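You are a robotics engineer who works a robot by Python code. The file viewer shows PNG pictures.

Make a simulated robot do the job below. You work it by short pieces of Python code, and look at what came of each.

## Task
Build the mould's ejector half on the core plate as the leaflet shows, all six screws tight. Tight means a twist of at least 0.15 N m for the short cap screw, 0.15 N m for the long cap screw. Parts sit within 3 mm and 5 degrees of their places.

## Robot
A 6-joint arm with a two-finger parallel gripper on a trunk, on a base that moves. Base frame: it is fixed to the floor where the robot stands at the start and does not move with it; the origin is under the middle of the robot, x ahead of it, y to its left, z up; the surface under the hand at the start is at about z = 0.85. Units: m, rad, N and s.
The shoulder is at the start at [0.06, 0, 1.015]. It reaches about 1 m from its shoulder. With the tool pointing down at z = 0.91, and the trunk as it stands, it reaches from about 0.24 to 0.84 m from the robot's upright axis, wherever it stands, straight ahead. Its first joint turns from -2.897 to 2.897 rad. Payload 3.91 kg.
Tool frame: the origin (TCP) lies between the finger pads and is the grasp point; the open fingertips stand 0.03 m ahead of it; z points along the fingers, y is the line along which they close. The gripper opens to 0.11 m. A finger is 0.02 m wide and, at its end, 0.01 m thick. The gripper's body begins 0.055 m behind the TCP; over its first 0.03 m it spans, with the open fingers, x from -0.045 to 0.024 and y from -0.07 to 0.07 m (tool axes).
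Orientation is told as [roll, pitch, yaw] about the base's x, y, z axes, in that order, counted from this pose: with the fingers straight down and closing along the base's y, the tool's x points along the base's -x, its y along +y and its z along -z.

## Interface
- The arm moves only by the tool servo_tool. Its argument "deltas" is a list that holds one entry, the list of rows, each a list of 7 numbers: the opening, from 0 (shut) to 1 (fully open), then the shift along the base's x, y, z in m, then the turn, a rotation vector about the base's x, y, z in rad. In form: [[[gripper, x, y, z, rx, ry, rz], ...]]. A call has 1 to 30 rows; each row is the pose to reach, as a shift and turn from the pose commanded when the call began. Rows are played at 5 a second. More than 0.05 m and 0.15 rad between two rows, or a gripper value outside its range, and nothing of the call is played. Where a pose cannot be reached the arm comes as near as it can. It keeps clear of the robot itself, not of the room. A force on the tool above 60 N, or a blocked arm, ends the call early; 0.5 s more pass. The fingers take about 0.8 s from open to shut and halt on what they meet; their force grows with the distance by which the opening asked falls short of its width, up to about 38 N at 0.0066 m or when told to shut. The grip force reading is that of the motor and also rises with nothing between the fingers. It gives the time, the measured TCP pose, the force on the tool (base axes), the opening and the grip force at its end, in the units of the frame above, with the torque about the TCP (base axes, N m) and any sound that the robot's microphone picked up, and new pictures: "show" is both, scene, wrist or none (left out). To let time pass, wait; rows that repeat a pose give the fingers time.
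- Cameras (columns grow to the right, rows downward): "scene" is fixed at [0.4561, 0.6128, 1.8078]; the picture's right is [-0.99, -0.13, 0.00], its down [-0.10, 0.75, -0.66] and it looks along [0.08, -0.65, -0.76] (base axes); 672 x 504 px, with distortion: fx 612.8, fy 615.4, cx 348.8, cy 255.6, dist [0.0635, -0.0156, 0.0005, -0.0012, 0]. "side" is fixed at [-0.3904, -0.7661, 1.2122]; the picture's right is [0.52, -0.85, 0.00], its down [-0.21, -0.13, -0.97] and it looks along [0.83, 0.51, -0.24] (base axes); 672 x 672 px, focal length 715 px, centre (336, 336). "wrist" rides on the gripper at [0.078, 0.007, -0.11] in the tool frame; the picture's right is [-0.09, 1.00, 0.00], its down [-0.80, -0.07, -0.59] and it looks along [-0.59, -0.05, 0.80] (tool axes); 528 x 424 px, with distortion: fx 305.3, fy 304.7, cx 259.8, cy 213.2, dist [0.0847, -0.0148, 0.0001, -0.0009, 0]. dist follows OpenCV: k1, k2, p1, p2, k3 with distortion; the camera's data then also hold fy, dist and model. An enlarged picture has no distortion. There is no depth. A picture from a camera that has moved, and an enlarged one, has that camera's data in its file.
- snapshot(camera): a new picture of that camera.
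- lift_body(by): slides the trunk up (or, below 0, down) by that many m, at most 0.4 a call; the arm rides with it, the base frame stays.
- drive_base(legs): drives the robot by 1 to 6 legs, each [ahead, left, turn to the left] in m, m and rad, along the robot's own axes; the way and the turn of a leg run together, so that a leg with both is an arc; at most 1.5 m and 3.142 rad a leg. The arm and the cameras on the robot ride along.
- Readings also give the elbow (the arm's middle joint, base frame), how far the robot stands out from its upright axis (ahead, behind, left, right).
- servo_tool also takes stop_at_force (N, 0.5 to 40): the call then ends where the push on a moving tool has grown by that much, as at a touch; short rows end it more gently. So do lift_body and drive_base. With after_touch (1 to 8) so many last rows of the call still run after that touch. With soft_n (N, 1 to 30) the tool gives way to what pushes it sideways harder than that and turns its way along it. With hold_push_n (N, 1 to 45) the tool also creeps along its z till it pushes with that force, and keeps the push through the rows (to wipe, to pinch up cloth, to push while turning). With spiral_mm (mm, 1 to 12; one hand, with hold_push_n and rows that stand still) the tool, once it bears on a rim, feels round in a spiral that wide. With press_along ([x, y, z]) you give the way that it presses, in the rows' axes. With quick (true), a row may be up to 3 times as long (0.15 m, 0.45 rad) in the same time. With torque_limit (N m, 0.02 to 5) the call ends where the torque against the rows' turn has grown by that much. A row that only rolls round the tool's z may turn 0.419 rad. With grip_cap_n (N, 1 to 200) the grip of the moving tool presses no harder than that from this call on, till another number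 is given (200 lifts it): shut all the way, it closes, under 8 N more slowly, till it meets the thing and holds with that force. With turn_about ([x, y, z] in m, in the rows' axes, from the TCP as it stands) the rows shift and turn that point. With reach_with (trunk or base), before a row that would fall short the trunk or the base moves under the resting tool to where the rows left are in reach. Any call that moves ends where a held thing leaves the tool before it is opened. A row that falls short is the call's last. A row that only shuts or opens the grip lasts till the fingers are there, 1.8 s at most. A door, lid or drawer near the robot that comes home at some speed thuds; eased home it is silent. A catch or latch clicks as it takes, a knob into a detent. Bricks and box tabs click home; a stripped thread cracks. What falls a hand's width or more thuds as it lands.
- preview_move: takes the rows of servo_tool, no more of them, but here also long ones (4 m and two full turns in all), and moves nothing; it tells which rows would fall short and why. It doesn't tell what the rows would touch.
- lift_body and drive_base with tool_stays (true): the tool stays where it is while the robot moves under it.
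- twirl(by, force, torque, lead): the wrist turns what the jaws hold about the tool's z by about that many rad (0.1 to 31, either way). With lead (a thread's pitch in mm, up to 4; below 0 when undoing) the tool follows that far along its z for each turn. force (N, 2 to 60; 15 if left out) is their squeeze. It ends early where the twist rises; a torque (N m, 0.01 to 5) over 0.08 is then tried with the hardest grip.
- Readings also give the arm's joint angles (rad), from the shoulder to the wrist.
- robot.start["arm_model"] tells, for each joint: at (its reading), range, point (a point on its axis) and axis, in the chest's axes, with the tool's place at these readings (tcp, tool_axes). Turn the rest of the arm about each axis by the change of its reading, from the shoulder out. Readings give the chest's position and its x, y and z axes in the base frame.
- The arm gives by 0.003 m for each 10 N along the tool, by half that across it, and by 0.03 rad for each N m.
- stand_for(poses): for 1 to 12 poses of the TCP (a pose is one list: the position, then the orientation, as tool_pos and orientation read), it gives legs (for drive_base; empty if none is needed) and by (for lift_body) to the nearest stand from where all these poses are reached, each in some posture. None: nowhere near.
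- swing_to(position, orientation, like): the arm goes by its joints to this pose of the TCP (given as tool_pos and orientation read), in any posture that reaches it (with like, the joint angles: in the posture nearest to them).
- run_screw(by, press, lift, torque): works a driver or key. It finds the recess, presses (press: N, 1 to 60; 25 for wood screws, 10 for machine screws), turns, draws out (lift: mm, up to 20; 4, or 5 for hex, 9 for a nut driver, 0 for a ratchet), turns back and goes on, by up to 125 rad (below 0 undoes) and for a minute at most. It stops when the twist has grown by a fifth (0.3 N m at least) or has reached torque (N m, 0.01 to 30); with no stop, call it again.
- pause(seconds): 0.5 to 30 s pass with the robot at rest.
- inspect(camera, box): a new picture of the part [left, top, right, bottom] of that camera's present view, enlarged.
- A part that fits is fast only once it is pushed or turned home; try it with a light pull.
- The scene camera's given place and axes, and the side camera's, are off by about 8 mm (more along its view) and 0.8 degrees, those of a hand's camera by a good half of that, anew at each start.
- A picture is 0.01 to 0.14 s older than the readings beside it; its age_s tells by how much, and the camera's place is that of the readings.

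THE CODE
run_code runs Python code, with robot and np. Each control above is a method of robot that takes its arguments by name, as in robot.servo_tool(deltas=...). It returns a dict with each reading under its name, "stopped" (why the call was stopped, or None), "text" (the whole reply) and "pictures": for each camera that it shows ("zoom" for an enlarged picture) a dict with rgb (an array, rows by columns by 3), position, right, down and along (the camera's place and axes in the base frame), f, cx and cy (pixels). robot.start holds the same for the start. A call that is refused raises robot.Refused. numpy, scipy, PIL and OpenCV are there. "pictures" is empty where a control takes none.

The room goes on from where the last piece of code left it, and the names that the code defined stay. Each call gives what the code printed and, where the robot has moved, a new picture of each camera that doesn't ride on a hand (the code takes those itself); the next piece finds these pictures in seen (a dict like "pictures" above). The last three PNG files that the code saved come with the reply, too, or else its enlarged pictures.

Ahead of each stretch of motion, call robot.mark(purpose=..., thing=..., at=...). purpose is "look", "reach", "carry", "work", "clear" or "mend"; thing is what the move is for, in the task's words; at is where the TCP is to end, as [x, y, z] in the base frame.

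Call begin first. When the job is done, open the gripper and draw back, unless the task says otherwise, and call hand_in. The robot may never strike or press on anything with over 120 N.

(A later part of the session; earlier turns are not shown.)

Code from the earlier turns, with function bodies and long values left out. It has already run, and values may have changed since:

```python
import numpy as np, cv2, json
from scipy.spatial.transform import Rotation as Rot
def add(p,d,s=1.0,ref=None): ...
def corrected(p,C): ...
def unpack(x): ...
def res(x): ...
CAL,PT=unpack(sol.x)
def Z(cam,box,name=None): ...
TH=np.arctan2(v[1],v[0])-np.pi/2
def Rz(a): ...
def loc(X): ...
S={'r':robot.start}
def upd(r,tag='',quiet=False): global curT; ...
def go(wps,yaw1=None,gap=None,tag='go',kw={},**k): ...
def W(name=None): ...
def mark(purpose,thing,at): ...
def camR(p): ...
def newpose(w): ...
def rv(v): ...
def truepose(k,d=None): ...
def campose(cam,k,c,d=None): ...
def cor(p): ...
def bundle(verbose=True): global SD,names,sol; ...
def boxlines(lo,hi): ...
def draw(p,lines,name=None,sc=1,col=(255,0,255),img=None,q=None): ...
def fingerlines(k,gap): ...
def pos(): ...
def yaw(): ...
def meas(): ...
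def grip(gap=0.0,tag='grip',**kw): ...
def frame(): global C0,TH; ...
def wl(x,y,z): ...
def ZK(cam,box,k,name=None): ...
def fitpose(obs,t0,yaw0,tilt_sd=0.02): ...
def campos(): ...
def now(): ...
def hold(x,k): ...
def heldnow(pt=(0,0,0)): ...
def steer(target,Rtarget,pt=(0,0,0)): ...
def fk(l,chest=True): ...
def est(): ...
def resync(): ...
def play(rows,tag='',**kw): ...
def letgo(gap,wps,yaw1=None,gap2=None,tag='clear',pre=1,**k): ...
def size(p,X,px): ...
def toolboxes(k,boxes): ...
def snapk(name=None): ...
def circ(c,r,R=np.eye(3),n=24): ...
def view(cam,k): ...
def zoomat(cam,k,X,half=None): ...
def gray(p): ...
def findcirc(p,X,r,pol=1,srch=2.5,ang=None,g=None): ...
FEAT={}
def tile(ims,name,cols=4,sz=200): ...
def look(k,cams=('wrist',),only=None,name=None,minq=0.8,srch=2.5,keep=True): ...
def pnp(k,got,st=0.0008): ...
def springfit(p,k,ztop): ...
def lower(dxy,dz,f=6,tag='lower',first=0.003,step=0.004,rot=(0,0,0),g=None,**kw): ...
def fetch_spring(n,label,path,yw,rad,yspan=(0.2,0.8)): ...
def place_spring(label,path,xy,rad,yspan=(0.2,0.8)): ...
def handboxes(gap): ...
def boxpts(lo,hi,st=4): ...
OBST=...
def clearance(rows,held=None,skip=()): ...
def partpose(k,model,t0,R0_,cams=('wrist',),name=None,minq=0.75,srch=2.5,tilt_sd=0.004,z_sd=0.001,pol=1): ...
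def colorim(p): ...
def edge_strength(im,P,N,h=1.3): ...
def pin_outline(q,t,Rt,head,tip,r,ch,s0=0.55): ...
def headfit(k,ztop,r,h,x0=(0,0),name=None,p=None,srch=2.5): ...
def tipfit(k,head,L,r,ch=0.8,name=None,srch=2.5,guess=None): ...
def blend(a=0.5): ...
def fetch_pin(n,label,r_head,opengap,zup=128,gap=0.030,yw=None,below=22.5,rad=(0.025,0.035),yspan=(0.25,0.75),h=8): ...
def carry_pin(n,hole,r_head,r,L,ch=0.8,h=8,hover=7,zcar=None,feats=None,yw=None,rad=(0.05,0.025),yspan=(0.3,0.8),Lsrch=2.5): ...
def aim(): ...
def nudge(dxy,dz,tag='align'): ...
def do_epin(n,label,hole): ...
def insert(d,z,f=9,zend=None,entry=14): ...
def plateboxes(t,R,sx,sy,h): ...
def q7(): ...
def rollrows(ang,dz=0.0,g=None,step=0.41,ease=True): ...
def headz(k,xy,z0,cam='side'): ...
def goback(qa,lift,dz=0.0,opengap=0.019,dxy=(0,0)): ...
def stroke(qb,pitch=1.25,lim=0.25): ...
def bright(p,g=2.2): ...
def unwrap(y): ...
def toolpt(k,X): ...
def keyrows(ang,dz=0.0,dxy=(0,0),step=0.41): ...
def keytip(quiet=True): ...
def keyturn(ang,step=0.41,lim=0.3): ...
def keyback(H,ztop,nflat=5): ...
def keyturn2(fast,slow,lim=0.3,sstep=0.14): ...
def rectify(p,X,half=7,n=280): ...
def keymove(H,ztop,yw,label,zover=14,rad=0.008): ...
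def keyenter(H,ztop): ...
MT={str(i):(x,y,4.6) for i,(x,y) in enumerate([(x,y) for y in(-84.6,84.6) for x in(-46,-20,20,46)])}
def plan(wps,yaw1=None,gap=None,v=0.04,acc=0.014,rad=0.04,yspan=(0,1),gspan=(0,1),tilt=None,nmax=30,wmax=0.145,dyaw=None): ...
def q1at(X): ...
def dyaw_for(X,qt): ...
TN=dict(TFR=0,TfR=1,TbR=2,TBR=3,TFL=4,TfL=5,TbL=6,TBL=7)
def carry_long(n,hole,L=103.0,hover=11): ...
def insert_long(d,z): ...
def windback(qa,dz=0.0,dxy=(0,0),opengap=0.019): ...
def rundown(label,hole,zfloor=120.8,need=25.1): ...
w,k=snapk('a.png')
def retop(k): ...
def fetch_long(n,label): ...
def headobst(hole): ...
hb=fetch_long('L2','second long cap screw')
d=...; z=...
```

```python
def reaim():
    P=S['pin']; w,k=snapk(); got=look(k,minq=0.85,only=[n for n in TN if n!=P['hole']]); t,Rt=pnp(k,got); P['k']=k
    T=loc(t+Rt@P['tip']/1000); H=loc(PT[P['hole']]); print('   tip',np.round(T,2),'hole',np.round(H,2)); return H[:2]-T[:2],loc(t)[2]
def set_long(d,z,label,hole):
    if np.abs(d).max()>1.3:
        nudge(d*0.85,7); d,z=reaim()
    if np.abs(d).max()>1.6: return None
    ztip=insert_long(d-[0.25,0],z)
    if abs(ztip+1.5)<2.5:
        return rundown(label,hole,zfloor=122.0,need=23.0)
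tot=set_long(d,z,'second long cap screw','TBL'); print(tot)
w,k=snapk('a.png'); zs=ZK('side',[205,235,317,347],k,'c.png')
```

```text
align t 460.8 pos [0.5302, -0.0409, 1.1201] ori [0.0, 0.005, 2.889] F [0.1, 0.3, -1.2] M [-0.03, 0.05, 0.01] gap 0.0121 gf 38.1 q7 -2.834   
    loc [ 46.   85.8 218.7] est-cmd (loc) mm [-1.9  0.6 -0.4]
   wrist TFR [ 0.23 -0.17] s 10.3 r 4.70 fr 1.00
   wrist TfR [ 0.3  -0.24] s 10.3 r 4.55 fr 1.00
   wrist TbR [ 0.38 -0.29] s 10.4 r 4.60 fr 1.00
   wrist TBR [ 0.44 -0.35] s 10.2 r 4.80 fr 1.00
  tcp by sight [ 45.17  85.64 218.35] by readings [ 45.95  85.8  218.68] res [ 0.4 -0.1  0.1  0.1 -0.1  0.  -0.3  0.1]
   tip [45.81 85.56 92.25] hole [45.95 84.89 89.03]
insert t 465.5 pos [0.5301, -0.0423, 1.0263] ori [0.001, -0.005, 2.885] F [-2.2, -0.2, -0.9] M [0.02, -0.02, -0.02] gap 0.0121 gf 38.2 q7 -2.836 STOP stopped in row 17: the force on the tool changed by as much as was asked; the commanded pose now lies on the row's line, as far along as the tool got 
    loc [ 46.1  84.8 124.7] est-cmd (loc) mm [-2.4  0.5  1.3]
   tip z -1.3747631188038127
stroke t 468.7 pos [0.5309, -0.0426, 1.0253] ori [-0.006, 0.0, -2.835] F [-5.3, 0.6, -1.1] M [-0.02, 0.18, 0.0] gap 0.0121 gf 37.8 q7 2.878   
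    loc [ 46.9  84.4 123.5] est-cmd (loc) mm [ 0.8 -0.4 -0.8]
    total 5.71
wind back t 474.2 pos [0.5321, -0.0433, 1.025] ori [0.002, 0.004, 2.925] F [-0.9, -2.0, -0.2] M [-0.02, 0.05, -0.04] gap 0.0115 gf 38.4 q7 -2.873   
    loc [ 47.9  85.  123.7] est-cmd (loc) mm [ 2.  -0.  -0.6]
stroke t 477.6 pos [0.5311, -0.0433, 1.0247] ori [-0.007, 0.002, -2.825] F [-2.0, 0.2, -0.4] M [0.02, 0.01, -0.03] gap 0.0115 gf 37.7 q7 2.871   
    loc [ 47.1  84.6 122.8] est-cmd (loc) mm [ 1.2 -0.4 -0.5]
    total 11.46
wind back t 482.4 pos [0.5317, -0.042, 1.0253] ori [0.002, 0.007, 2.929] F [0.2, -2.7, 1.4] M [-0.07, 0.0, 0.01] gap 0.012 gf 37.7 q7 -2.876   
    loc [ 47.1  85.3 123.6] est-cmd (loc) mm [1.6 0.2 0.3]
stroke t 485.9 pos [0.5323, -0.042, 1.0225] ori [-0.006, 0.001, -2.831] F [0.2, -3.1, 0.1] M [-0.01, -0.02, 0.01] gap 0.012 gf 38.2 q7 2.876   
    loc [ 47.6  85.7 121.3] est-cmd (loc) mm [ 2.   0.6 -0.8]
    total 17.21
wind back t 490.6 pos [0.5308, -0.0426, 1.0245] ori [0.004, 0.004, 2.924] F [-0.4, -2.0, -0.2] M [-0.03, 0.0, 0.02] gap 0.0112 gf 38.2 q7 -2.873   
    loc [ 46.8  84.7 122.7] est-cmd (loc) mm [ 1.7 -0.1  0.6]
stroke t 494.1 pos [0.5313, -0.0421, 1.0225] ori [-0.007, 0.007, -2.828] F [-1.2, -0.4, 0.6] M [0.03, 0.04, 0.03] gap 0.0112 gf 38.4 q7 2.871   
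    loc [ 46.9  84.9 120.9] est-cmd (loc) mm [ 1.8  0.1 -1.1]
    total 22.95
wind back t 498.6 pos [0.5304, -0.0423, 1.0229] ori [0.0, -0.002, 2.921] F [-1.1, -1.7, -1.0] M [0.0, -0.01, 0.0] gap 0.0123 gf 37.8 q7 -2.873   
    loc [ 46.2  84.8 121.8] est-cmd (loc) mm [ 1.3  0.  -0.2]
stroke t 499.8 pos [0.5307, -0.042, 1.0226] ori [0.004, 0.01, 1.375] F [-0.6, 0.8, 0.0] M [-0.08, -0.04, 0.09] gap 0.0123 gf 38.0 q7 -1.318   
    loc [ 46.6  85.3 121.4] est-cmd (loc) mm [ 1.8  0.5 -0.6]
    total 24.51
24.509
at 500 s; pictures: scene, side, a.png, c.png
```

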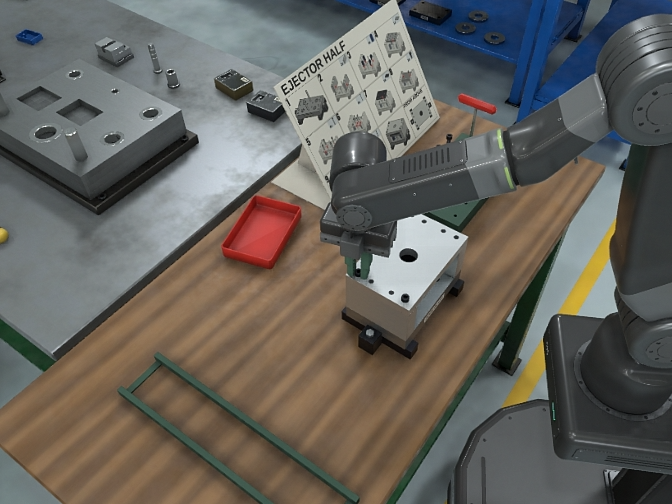

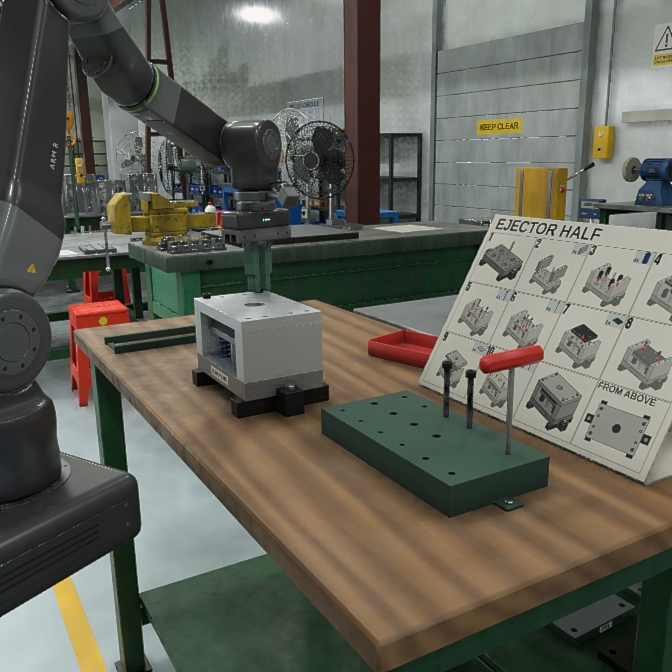

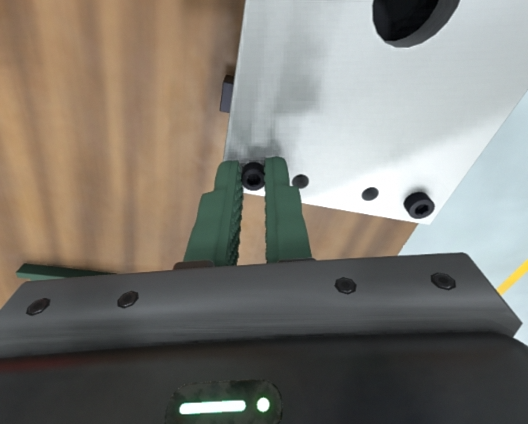

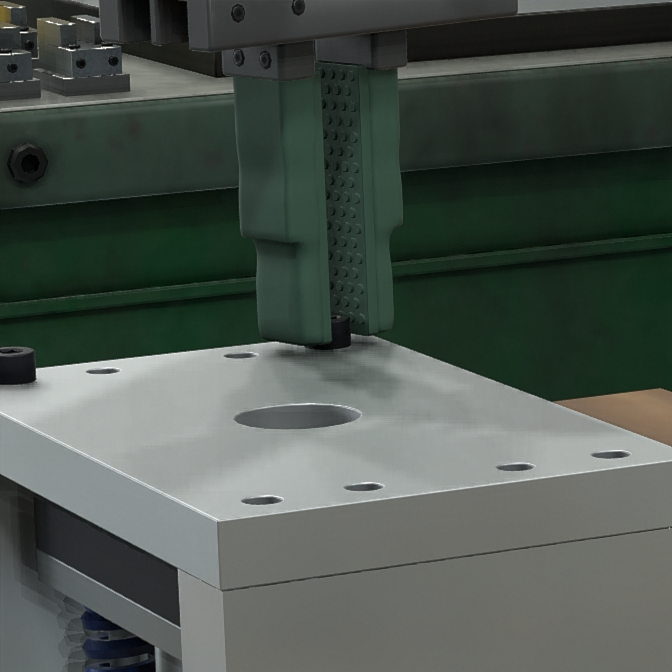

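```python
def rundown(label,hole,zfloor=122.0,need=23.0):
    H=loc(PT[hole]); mark('work',label,wl(H[0],H[1],zfloor)); tot=0
    for i in range(4):
        if i:
            e=(H[:2]+[0.4,0]-loc(est())[:2]); r=windback(-2.88,dxy=np.clip(0.4*e,-0.6,0.6))
            if r['stopped']: return tot
        qa=q7(); ang=2.88-qa
        dz=float(np.clip(loc(pos())[2]-zfloor,0,ang/2/np.pi*1.25*(1 if i else 0.6)))
        r=play(rollrows(ang,dz=dz),'stroke',torque_limit=0.12); tot+=q7()-qa; print('    total',round(tot,2))
        if r['stopped']: break
    return tot
FEAT.pop('TBL')
hb=fetch_long('L3','third long cap screw'); FEAT['TBL']=0; headobst('TBL')
if np.abs(hb).max()<3:
    d,z=carry_long('L3','TFR'); print(d,z)
    P=S['pin']
    if np.abs(d).max()<3.2 and np.abs(P['tip'][:2]-P['head']).max()<1.8:
        tot=set_long(d,z,'third long cap screw','TFR'); print(tot)
w,k=snapk(); zs=ZK('side',[205,255,317,367],k,'c.png')
```

```text
open t 500.7 pos [0.5308, -0.0423, 1.0231] ori [0.008, 0.01, 1.376] F [0.2, 0.0, 1.4] M [-0.04, 0.0, 0.02] gap 0.0219 gf 0.1 q7 -1.318   
    loc [ 46.8  84.7 121.8] est-cmd (loc) mm [ 2.  -0.1 -0.2]
    ['mean force: [0.0, 0.45, -0.48]']
    15 {'L4': 12.9}
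to L3 t 504.7 pos [0.4066, -0.4324, 0.9812] ori [0.0, 0.008, 2.03] F [0.4, 0.7, -0.8] M [-0.03, 0.03, -0.01] gap 0.0277 gf 0.0 q7 -2.803   
    loc [ 121.1 -317.8   79.6] est-cmd (loc) mm [ 1.2 -0.1  1.2]
   head at [-2.24  0.7 ] score 3.4
   top plate [-0.47  0.55 89.01] -0.0051220386248872095
grip t 505.7 pos [0.407, -0.4325, 0.9814] ori [0.0, 0.008, 2.03] F [-0.5, -0.8, -0.5] M [0.03, -0.03, -0.02] gap 0.0122 gf 38.0 q7 -2.803   
    loc [ 121.3 -317.7   79.3] est-cmd (loc) mm [1.4 0.  0.9]
    ['mean force: [0.22, 0.03, 0.25]']
   head at [-2.43 -0.12] score 3.8
    {'top': 11.0}
carry t 509.5 pos [0.3719, -0.1481, 1.1265] ori [-0.001, 0.012, 2.527] F [0.3, 0.4, -0.6] M [-0.03, -0.01, 0.0] gap 0.0122 gf 37.7 q7 -2.78   
    loc [-44.1 -84.2 224.7] est-cmd (loc) mm [ 0.4 -0.1 -0.9]
   wrist TfR [-0.22 -0.44] s 9.0 r 4.60 fr 1.00
   wrist TbR [-0.25 -0.35] s 9.3 r 4.55 fr 1.00
   wrist TfL [-0.17 -0.4 ] s 9.4 r 4.60 fr 1.00
   wrist TbL [-0.19 -0.38] s 9.0 r 4.65 fr 1.00
  tcp by sight [-44.56 -84.71 225.17] by readings [-44.07 -84.2  224.68] res [-0.   0.2  0.1 -0.3 -0.1  0.2  0.   0.1]
   head at [-2.43 -0.12] score 4.4
   tip at [ -2.97   1.37 125.59] score 8.2
   tip [-46.16 -85.65  99.55] head [-46.68 -84.28 202.56] hole [-46.9  -83.82  89.  ]
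[-0.7461  1.8306] 225.16859689373788
align t 510.2 pos [0.3721, -0.1459, 1.1199] ori [-0.001, 0.012, 2.528] F [0.2, 0.4, -0.3] M [-0.05, 0.05, 0.0] gap 0.0122 gf 38.3 q7 -2.773   
    loc [-44.8 -82.1 217.5] est-cmd (loc) mm [ 0.3  0.5 -1.1]
   wrist TfR [-0.06  0.02] s 9.4 r 4.60 fr 1.00
   wrist TbR [-0.04  0.16] s 9.4 r 4.55 fr 1.00
   wrist TfL [ 0.16 -0.16] s 9.3 r 4.60 fr 1.00
  tcp by sight [-44.75 -82.4  217.85] by readings [-44.85 -82.05 217.46] res [-0.   0.   0.1 -0.4 -0.   0.5]
   tip [-46.37 -83.35  92.23] hole [-46.9  -83.82  89.  ]
insert t 514.4 pos [0.3717, -0.1489, 1.0272] ori [-0.001, 0.012, 2.528] F [-0.6, -1.3, 4.6] M [0.0, 0.09, -0.02] gap 0.0122 gf 37.9 q7 -2.779   
    loc [-44.2 -84.5 124.7] est-cmd (loc) mm [ 1.  -0.3  1.9]
   tip z -0.8996763102193626
stroke t 517.7 pos [0.3709, -0.1476, 1.0249] ori [-0.005, 0.011, -3.132] F [-1.5, -0.1, 4.4] M [-0.01, 0.0, 0.01] gap 0.0121 gf 38.3 q7 2.873   
    loc [-44.8 -83.9 122.8] est-cmd (loc) mm [0.3 0.3 0.7]
    total 5.65
wind back t 522.6 pos [0.3706, -0.1483, 1.0244] ori [-0.005, 0.01, 2.625] F [-2.2, -3.1, -0.5] M [-0.03, 0.03, 0.0] gap 0.0116 gf 38.1 q7 -2.876   
    loc [-45.3 -84.7 122.1] est-cmd (loc) mm [ 0.5 -0.5 -0. ]
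stroke t 526.0 pos [0.3701, -0.1475, 1.0232] ori [0.002, 0.002, -3.133] F [-1.0, -2.7, 0.1] M [0.03, 0.04, 0.03] gap 0.0116 gf 37.8 q7 2.883   
    loc [-45.4 -84.1 121.2] est-cmd (loc) mm [ 0.3  0.1 -0.8]
    total 11.41
wind back t 531.0 pos [0.3705, -0.1484, 1.023] ori [0.004, 0.006, 2.628] F [-0.6, -1.7, 1.2] M [-0.01, 0.05, -0.03] gap 0.012 gf 37.7 q7 -2.875   
    loc [-45.  -84.6 121.2] est-cmd (loc) mm [ 1.2 -0.5 -0.8]
stroke t 534.4 pos [0.3707, -0.1473, 1.0227] ori [0.0, 0.007, -3.124] F [-1.4, -0.6, -0.1] M [-0.11, 0.01, 0.0] gap 0.0119 gf 37.8 q7 2.871   
    loc [-45.1 -83.6 120.8] est-cmd (loc) mm [ 1.1  0.5 -1.2]
    total 17.16
wind back t 539.4 pos [0.3689, -0.1461, 1.0215] ori [0.001, 0.011, 2.63] F [-1.5, -0.7, 0.6] M [0.0, 0.02, -0.01] gap 0.0116 gf 37.6 q7 -2.878   
    loc [-46.8 -83.8 120.2] est-cmd (loc) mm [-0.1  0.3 -1.8]
stroke t 542.9 pos [0.3698, -0.1475, 1.0224] ori [-0.004, 0.006, -3.131] F [-1.4, -2.6, 0.0] M [-0.04, 0.03, 0.03] gap 0.0116 gf 38.4 q7 2.876   
    loc [-45.9 -84.5 120. ] est-cmd (loc) mm [ 0.8 -0.4 -2. ]
    total 22.91
22.911
at 543 s; pictures: scene, side, a.png, b.png, c.png
```

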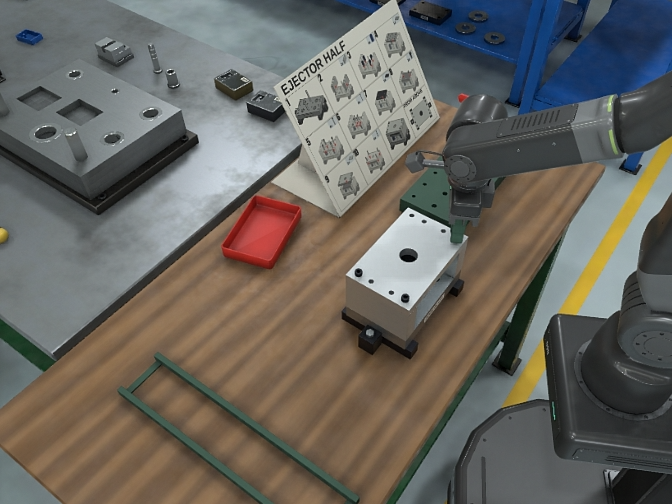

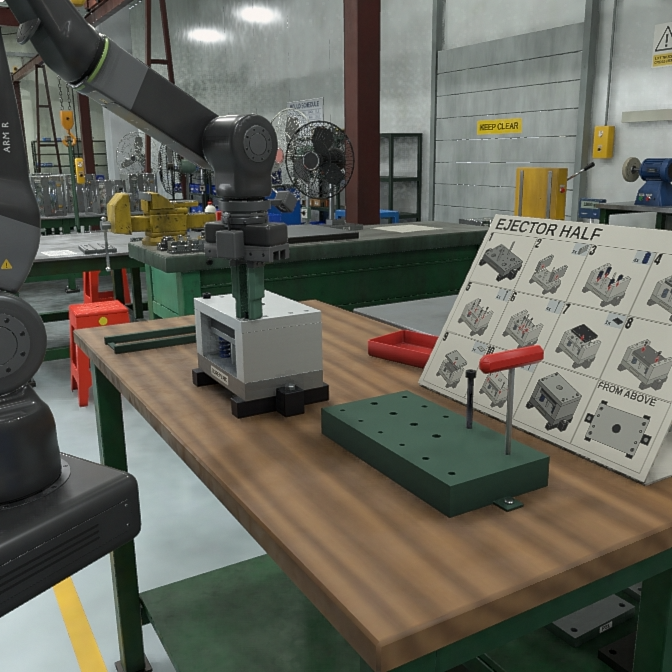

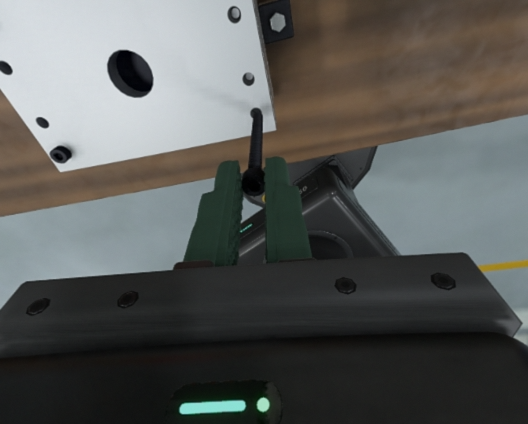

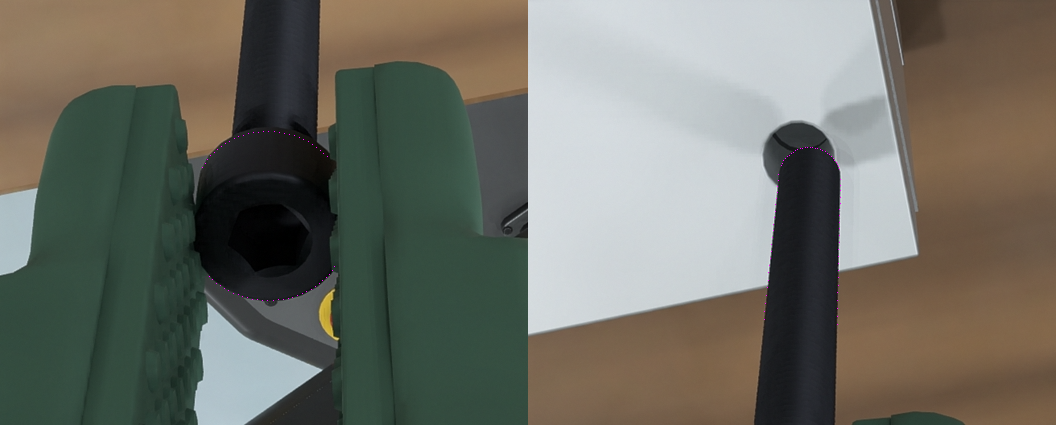

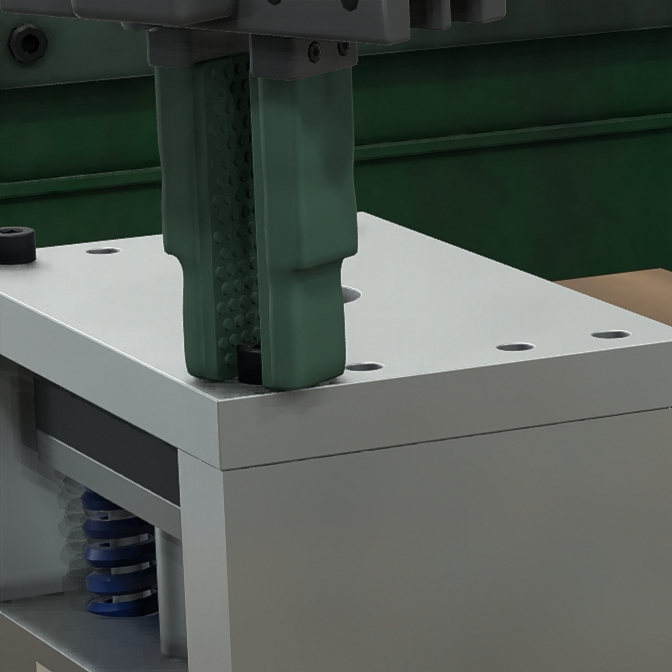

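```python
import inspect as _i
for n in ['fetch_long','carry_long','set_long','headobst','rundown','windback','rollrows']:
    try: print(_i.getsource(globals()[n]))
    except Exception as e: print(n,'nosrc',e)
print(pos(),est(),yaw(),q7(),TH)
print(OBST)
print({k:PT[k] for k in ['TFL','TBL','TFR','TBR','L4','rkeyb']})
```

```text
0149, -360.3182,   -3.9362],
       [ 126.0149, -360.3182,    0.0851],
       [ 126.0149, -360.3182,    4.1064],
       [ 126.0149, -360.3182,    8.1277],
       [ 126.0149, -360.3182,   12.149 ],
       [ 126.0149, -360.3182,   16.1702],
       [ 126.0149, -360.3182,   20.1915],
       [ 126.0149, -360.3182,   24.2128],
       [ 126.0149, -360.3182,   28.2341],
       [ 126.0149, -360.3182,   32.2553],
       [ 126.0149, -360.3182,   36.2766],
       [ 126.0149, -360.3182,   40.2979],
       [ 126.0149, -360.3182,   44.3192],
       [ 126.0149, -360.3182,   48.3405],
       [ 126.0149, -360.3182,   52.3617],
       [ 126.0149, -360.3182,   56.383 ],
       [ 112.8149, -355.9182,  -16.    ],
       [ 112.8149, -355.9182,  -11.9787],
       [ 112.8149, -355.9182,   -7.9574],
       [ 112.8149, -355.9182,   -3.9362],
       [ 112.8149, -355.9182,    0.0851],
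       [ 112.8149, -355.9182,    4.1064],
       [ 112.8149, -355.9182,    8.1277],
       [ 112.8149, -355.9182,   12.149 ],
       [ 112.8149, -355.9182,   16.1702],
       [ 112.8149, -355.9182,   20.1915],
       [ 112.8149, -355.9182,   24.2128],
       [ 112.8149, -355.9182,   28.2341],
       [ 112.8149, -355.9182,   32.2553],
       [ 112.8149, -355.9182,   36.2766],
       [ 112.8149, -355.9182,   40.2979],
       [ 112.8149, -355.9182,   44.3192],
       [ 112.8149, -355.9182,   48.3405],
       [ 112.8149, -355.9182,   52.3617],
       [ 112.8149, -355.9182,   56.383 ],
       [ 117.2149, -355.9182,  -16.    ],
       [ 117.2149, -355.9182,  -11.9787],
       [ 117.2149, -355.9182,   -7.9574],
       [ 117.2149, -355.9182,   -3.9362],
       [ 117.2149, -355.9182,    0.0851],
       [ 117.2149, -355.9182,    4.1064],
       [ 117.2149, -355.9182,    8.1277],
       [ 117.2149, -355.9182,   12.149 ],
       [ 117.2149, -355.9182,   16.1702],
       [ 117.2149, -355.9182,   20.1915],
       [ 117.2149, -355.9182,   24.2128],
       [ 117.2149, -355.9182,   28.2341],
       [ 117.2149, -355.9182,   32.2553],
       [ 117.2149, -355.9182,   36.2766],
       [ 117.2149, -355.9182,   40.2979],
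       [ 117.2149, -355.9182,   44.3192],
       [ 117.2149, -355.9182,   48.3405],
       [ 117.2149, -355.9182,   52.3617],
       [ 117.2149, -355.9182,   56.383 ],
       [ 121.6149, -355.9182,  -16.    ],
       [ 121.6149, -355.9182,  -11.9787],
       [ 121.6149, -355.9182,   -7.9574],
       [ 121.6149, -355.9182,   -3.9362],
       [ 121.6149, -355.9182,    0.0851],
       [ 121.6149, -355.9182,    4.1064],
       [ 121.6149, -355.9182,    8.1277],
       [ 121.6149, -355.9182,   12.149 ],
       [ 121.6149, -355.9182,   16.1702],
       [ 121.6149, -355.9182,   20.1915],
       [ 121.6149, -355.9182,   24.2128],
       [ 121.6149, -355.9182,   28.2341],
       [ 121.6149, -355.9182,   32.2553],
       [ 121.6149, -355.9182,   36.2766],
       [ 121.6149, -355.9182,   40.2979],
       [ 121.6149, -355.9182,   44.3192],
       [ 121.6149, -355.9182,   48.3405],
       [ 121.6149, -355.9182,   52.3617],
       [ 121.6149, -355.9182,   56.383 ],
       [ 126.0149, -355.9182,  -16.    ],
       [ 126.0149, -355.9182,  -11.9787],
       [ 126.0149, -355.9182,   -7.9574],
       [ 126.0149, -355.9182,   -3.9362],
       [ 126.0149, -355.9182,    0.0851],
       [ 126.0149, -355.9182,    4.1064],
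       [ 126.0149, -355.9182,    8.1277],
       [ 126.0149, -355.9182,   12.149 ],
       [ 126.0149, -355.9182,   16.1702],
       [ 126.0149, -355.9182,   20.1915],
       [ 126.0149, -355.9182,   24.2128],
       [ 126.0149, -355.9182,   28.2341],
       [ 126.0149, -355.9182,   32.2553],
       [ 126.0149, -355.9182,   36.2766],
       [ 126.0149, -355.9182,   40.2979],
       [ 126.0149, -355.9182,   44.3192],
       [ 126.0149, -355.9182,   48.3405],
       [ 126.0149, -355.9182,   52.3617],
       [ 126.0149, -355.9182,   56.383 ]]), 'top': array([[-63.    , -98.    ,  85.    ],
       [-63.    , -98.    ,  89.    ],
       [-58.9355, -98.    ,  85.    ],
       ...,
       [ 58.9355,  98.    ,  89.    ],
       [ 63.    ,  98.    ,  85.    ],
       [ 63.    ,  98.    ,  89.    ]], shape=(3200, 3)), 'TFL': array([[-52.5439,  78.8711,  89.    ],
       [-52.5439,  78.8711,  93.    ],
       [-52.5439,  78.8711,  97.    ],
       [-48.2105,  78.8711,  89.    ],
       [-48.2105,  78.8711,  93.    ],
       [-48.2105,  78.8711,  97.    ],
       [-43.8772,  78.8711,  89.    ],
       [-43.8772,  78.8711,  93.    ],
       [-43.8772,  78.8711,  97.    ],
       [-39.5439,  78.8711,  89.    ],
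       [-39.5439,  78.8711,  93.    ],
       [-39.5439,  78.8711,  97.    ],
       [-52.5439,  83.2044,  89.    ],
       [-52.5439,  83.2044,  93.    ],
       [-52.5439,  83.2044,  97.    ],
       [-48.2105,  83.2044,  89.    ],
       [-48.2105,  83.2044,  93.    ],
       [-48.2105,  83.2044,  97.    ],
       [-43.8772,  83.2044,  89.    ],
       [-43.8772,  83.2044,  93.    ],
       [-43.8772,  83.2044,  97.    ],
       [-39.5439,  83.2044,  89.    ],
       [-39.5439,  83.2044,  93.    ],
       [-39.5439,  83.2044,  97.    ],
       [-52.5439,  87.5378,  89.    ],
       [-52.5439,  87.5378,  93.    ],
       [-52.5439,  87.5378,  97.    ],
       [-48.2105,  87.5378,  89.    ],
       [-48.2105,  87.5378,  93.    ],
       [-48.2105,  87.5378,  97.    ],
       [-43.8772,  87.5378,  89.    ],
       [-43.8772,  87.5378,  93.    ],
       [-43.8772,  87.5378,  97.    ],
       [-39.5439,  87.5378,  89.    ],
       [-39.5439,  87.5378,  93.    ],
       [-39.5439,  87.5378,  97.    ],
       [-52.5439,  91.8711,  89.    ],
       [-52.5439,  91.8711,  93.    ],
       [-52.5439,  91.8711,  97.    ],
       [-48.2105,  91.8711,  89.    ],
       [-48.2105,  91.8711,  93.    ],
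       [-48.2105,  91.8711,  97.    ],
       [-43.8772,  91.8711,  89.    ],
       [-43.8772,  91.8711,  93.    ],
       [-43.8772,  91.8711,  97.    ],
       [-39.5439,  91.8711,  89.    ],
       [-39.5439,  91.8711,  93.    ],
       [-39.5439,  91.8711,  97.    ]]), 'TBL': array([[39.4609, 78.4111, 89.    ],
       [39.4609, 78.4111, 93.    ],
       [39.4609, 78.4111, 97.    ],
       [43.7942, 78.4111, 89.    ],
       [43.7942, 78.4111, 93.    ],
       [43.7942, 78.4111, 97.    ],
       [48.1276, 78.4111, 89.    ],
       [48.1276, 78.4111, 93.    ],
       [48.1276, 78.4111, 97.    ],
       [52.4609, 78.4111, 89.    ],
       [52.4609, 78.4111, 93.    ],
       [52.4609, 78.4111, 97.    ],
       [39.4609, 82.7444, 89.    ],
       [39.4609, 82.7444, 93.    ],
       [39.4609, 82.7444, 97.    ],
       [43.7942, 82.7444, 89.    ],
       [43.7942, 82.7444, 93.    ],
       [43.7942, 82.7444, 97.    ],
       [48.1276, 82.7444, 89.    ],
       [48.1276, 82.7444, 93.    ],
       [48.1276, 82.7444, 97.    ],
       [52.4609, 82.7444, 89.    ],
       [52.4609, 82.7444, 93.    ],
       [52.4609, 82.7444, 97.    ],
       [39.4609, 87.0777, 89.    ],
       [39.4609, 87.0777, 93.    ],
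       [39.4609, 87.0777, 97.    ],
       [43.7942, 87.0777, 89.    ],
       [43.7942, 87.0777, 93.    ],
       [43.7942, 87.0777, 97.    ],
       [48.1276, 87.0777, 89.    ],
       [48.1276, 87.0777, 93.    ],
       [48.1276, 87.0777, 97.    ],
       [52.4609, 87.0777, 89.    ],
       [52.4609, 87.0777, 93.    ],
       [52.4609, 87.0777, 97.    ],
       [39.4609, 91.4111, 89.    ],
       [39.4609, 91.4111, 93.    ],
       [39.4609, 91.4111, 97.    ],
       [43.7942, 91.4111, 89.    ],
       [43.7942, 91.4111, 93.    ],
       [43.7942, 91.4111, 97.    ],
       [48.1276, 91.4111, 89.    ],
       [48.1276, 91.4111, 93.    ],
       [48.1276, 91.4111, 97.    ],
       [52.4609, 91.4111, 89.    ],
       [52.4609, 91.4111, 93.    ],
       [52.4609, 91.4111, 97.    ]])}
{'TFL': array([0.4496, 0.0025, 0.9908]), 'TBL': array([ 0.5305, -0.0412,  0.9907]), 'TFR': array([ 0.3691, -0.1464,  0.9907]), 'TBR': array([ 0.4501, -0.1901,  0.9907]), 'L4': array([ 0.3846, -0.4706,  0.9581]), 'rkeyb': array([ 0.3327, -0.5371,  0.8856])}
at 543 s; pictures: none, as the robot has not moved
```

```python
import dis
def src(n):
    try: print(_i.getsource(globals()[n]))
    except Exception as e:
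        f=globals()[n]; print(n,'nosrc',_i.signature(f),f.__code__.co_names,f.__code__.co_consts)
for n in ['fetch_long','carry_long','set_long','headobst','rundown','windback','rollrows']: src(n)
print(pos(),est(),yaw(),q7(),TH)
print(list(OBST),FEAT)
```

```text
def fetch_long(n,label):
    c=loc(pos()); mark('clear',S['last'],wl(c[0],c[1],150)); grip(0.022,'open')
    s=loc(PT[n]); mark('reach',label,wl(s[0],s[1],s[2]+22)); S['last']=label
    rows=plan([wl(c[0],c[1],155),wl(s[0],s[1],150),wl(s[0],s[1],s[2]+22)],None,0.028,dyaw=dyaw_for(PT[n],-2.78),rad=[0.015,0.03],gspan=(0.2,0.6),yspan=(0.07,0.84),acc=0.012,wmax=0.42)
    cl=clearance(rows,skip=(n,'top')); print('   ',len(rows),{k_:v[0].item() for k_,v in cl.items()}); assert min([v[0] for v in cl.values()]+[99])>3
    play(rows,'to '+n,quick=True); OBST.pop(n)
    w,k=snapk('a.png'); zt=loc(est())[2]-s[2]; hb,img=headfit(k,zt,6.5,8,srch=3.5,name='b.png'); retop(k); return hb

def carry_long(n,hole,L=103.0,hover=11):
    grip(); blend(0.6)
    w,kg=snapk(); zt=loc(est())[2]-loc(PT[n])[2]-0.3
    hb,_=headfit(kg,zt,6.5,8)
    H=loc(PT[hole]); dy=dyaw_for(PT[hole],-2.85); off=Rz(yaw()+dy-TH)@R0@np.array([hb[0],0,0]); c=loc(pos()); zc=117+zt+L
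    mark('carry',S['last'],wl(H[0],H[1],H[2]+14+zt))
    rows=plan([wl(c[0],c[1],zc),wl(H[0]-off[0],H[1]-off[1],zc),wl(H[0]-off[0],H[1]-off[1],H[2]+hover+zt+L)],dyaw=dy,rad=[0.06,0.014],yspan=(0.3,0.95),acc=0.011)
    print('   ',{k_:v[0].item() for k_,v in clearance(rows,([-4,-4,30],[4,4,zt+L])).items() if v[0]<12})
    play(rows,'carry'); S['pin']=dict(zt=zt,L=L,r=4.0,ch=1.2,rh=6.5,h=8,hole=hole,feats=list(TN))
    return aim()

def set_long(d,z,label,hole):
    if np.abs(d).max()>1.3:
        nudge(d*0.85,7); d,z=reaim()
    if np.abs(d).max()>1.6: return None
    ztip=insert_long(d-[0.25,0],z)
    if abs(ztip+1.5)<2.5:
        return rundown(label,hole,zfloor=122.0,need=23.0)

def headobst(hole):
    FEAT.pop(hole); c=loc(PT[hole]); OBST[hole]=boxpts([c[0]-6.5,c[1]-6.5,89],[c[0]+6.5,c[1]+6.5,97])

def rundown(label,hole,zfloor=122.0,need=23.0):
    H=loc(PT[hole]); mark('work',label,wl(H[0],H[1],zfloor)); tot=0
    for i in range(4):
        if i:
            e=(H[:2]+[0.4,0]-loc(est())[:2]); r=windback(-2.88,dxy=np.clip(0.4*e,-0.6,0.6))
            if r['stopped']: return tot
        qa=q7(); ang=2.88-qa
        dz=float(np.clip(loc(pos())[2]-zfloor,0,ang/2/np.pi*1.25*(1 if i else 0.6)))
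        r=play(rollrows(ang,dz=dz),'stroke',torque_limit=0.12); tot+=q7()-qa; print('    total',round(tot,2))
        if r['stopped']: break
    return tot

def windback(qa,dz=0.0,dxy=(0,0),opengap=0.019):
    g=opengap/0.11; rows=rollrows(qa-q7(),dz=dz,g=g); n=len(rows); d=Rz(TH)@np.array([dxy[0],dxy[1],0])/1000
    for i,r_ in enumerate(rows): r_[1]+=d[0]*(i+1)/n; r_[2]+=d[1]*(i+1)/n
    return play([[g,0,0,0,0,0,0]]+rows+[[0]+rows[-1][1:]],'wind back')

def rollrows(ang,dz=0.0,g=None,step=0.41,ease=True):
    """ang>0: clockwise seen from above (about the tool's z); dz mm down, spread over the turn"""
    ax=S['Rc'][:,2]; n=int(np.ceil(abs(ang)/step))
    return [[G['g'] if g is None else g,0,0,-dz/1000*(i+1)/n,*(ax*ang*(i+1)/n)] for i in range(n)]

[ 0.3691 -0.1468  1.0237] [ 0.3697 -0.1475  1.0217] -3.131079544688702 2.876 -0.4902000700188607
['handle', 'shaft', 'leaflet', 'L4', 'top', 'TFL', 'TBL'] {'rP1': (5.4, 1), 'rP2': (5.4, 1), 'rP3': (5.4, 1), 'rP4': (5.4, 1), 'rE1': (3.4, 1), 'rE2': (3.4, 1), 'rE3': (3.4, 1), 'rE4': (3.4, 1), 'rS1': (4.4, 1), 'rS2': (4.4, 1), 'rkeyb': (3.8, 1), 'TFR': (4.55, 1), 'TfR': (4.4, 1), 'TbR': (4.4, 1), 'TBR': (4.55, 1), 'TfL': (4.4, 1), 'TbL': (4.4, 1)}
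at 543 s; pictures: none, as the robot has not moved
```

```python
FEAT.pop('TFR'); hb=fetch_long('L4','fourth long cap screw'); FEAT['TFR']=0; headobst('TFR'); print(hb)
```

```text
open t 543.8 pos [0.3705, -0.147, 1.0232] ori [-0.004, 0.006, -3.131] F [-1.2, -0.3, -0.9] M [-0.03, 0.0, 0.0] gap 0.0218 gf 0.1 q7 2.876   
    loc [-45.8 -83.5 120.8] est-cmd (loc) mm [ 0.9  0.7 -1.2]
    ['mean force: [-0.89, -0.51, -2.1]']
    21 {}
to L4 t 549.1 pos [0.3853, -0.4702, 0.9798] ori [-0.001, 0.01, 2.001] F [-0.5, 0.1, -0.6] M [-0.03, -0.02, 0.02] gap 0.0277 gf 0.0 q7 -2.847   
    loc [ 119.4 -361.    77.7] est-cmd (loc) mm [-0.   1.5 -0.7]
   head at [0.56 0.91] score 3.8
   top plate [-0.48  0.52 89.01] -0.005149537456255864
[0.56 0.91]
at 549 s; pictures: scene, side, a.png, b.png
```

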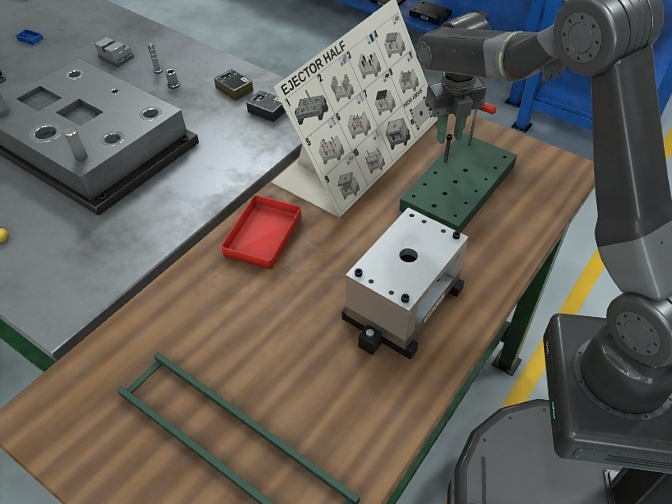

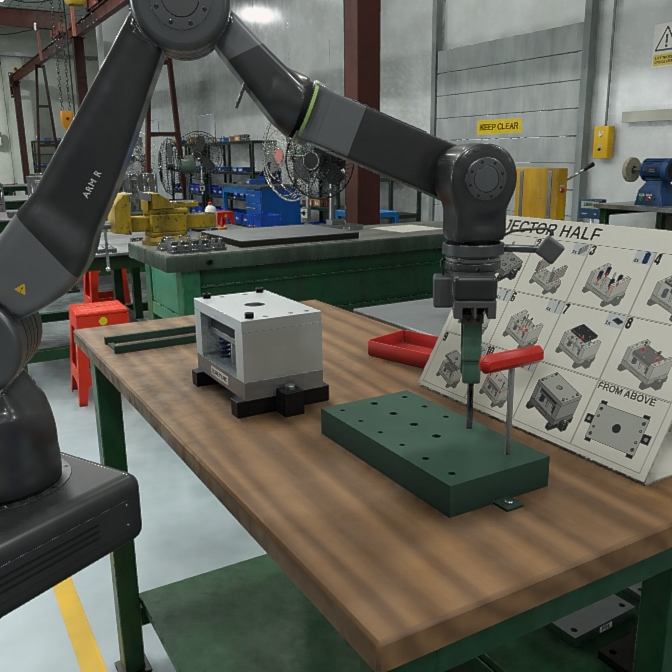

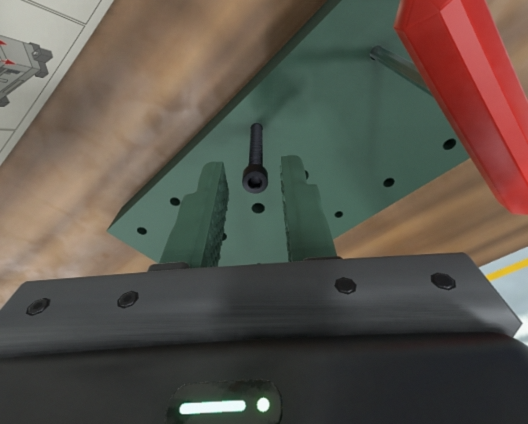

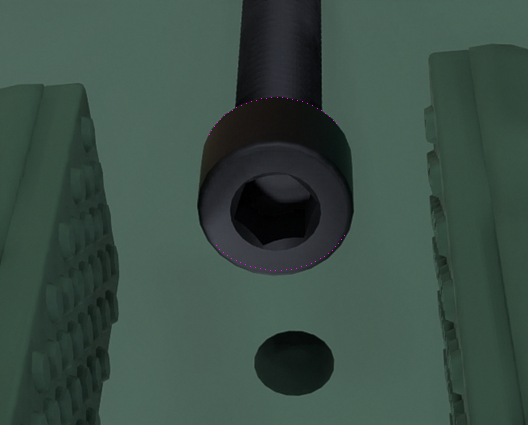

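```python
d,z=carry_long('L4','TBR'); print(d,z)
```

```text
grip t 549.9 pos [0.3855, -0.4703, 0.98] ori [0.0, 0.009, 2.001] F [-0.8, -0.4, 0.2] M [-0.03, -0.01, 0.02] gap 0.0122 gf 37.7 q7 -2.847   
    loc [ 119.7 -361.3   77.9] est-cmd (loc) mm [ 0.4  1.2 -0.5]
    ['mean force: [-0.13, 0.4, 0.06]']
   head at [ 0.44 -0.19] score 4.2
    {'top': 11.0}
carry t 553.2 pos [0.4492, -0.1882, 1.1268] ori [-0.001, 0.006, 2.516] F [0.5, 0.5, -0.3] M [0.0, -0.01, -0.01] gap 0.0122 gf 38.0 q7 -2.813   
    loc [ 44.  -82.4 225.6] est-cmd (loc) mm [-0.7  1.9  1.4]
   wrist TfL [-0.16  0.01] s 10.1 r 4.50 fr 1.00
   wrist TbL [-0.07  0.06] s 9.9 r 4.55 fr 1.00
  tcp by sight [ 44.04 -83.08 225.78] by readings [ 43.97 -82.4  225.6 ] res [ 0.2  0.1 -0.2 -0.1]
   head at [ 0.51 -0.12] score 7.6
   tip at [ -0.45   0.6  124.17] score 9.4
   tip [ 44.47 -83.68 101.61] head [ 44.73 -83.04 204.61] hole [ 45.09 -84.32  89.  ]
[ 0.6166 -0.636 ] 225.7770200641261
at 553 s; pictures: scene, side, a.png, b.png
```

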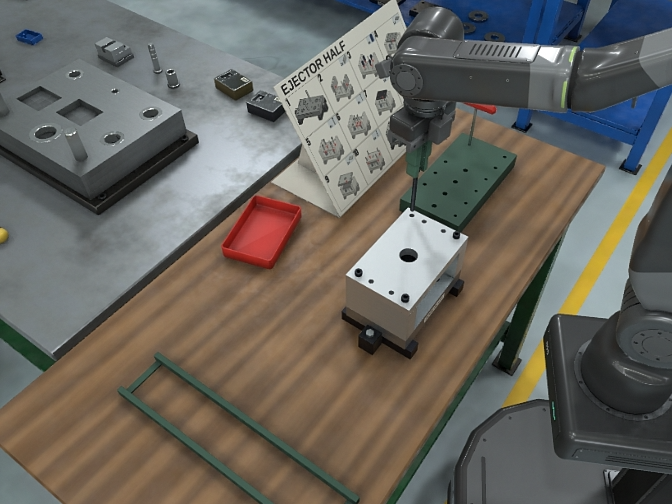

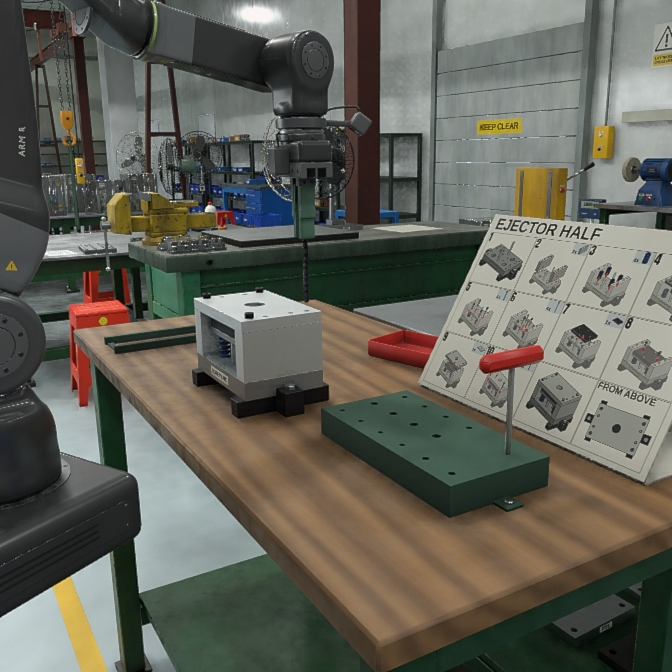

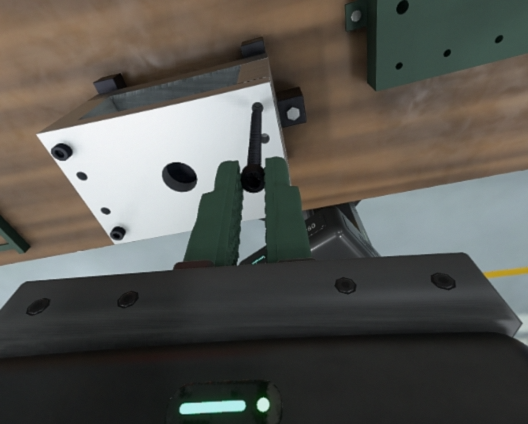

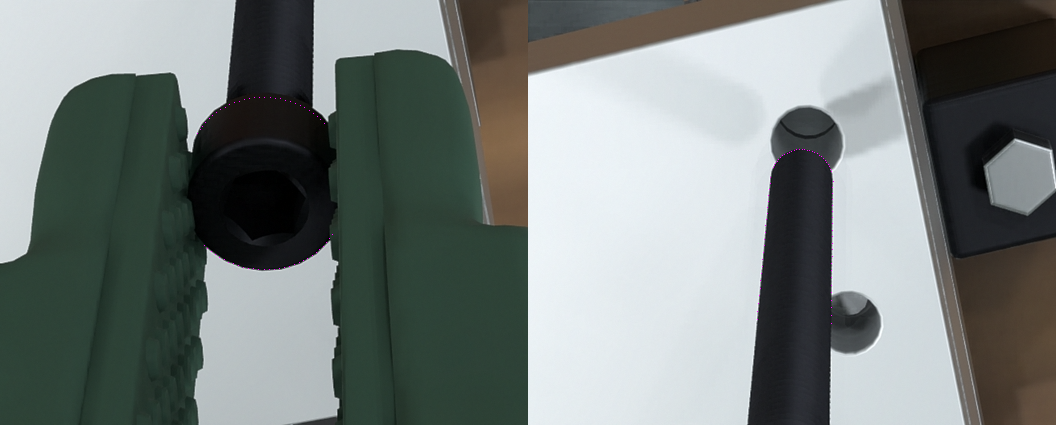

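```python
tot=set_long(d,z,'fourth long cap screw','TBR'); print(tot)
w,k=snapk('a.png')
```

```text
insert t 558.4 pos [0.4506, -0.1903, 1.0242] ori [-0.002, 0.008, 2.516] F [0.9, 1.8, -1.5] M [0.02, -0.02, -0.01] gap 0.0121 gf 38.6 q7 -2.817 STOP stopped in row 19: the force on the tool changed by as much as was asked; the commanded pose now lies on the row's line, as far along as the tool got 
    loc [ 45.4 -84.  122.7] est-cmd (loc) mm [0.4 1.4 3.7]
   tip z -1.4468889155414502
stroke t 561.6 pos [0.4501, -0.1903, 1.0245] ori [0.003, 0.007, 3.099] F [0.9, 1.7, 0.6] M [0.02, 0.04, 0.01] gap 0.0121 gf 37.6 q7 2.882   
    loc [ 45.2 -84.2 122.5] est-cmd (loc) mm [-0.2 -0.1  0.5]
    total 5.7
wind back t 565.9 pos [0.45, -0.1901, 1.0245] ori [-0.003, 0.008, 2.583] F [0.1, 1.5, 0.4] M [0.07, -0.04, 0.0] gap 0.0121 gf 37.8 q7 -2.89   
    loc [ 45.  -83.8 122.4] est-cmd (loc) mm [-0.5  0.3  0.3]
stroke t 569.3 pos [0.4506, -0.1916, 1.0221] ori [0.004, 0.006, 3.092] F [-1.5, 2.1, 0.5] M [0.0, 0.06, 0.01] gap 0.0116 gf 38.2 q7 2.89   
    loc [ 45.9 -84.3 121. ] est-cmd (loc) mm [ 0.4 -0.2 -1. ]
    total 11.48
wind back t 574.2 pos [0.4511, -0.1909, 1.0235] ori [-0.005, 0.008, 2.581] F [1.2, 2.7, 1.5] M [0.1, -0.01, -0.03] gap 0.0119 gf 37.8 q7 -2.889   
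    loc [ 46.  -83.8 122. ] est-cmd (loc) mm [ 0.7  0.3 -0. ]
stroke t 577.8 pos [0.4505, -0.1909, 1.0222] ori [0.005, 0.008, 3.089] F [0.6, 1.7, -0.5] M [0.02, -0.06, 0.0] gap 0.0118 gf 37.8 q7 2.89   
    loc [ 45.8 -84.3 120.9] est-cmd (loc) mm [ 0.5 -0.2 -1.1]
    total 17.26
wind back t 582.5 pos [0.4504, -0.1908, 1.0239] ori [-0.002, 0.002, 2.581] F [2.0, 2.4, 0.3] M [0.04, -0.03, 0.02] gap 0.0118 gf 38.3 q7 -2.889   
    loc [ 45.6 -84.  122.5] est-cmd (loc) mm [0.4 0.1 0.5]
stroke t 585.9 pos [0.4505, -0.1922, 1.0219] ori [0.002, 0.003, 3.098] F [-0.2, 2.1, -0.8] M [0.06, -0.04, 0.02] gap 0.0116 gf 37.8 q7 2.882   
    loc [ 45.8 -84.9 121. ] est-cmd (loc) mm [ 0.6 -0.8 -1. ]
    total 23.03
23.029
at 586 s; pictures: scene, side, a.png
```

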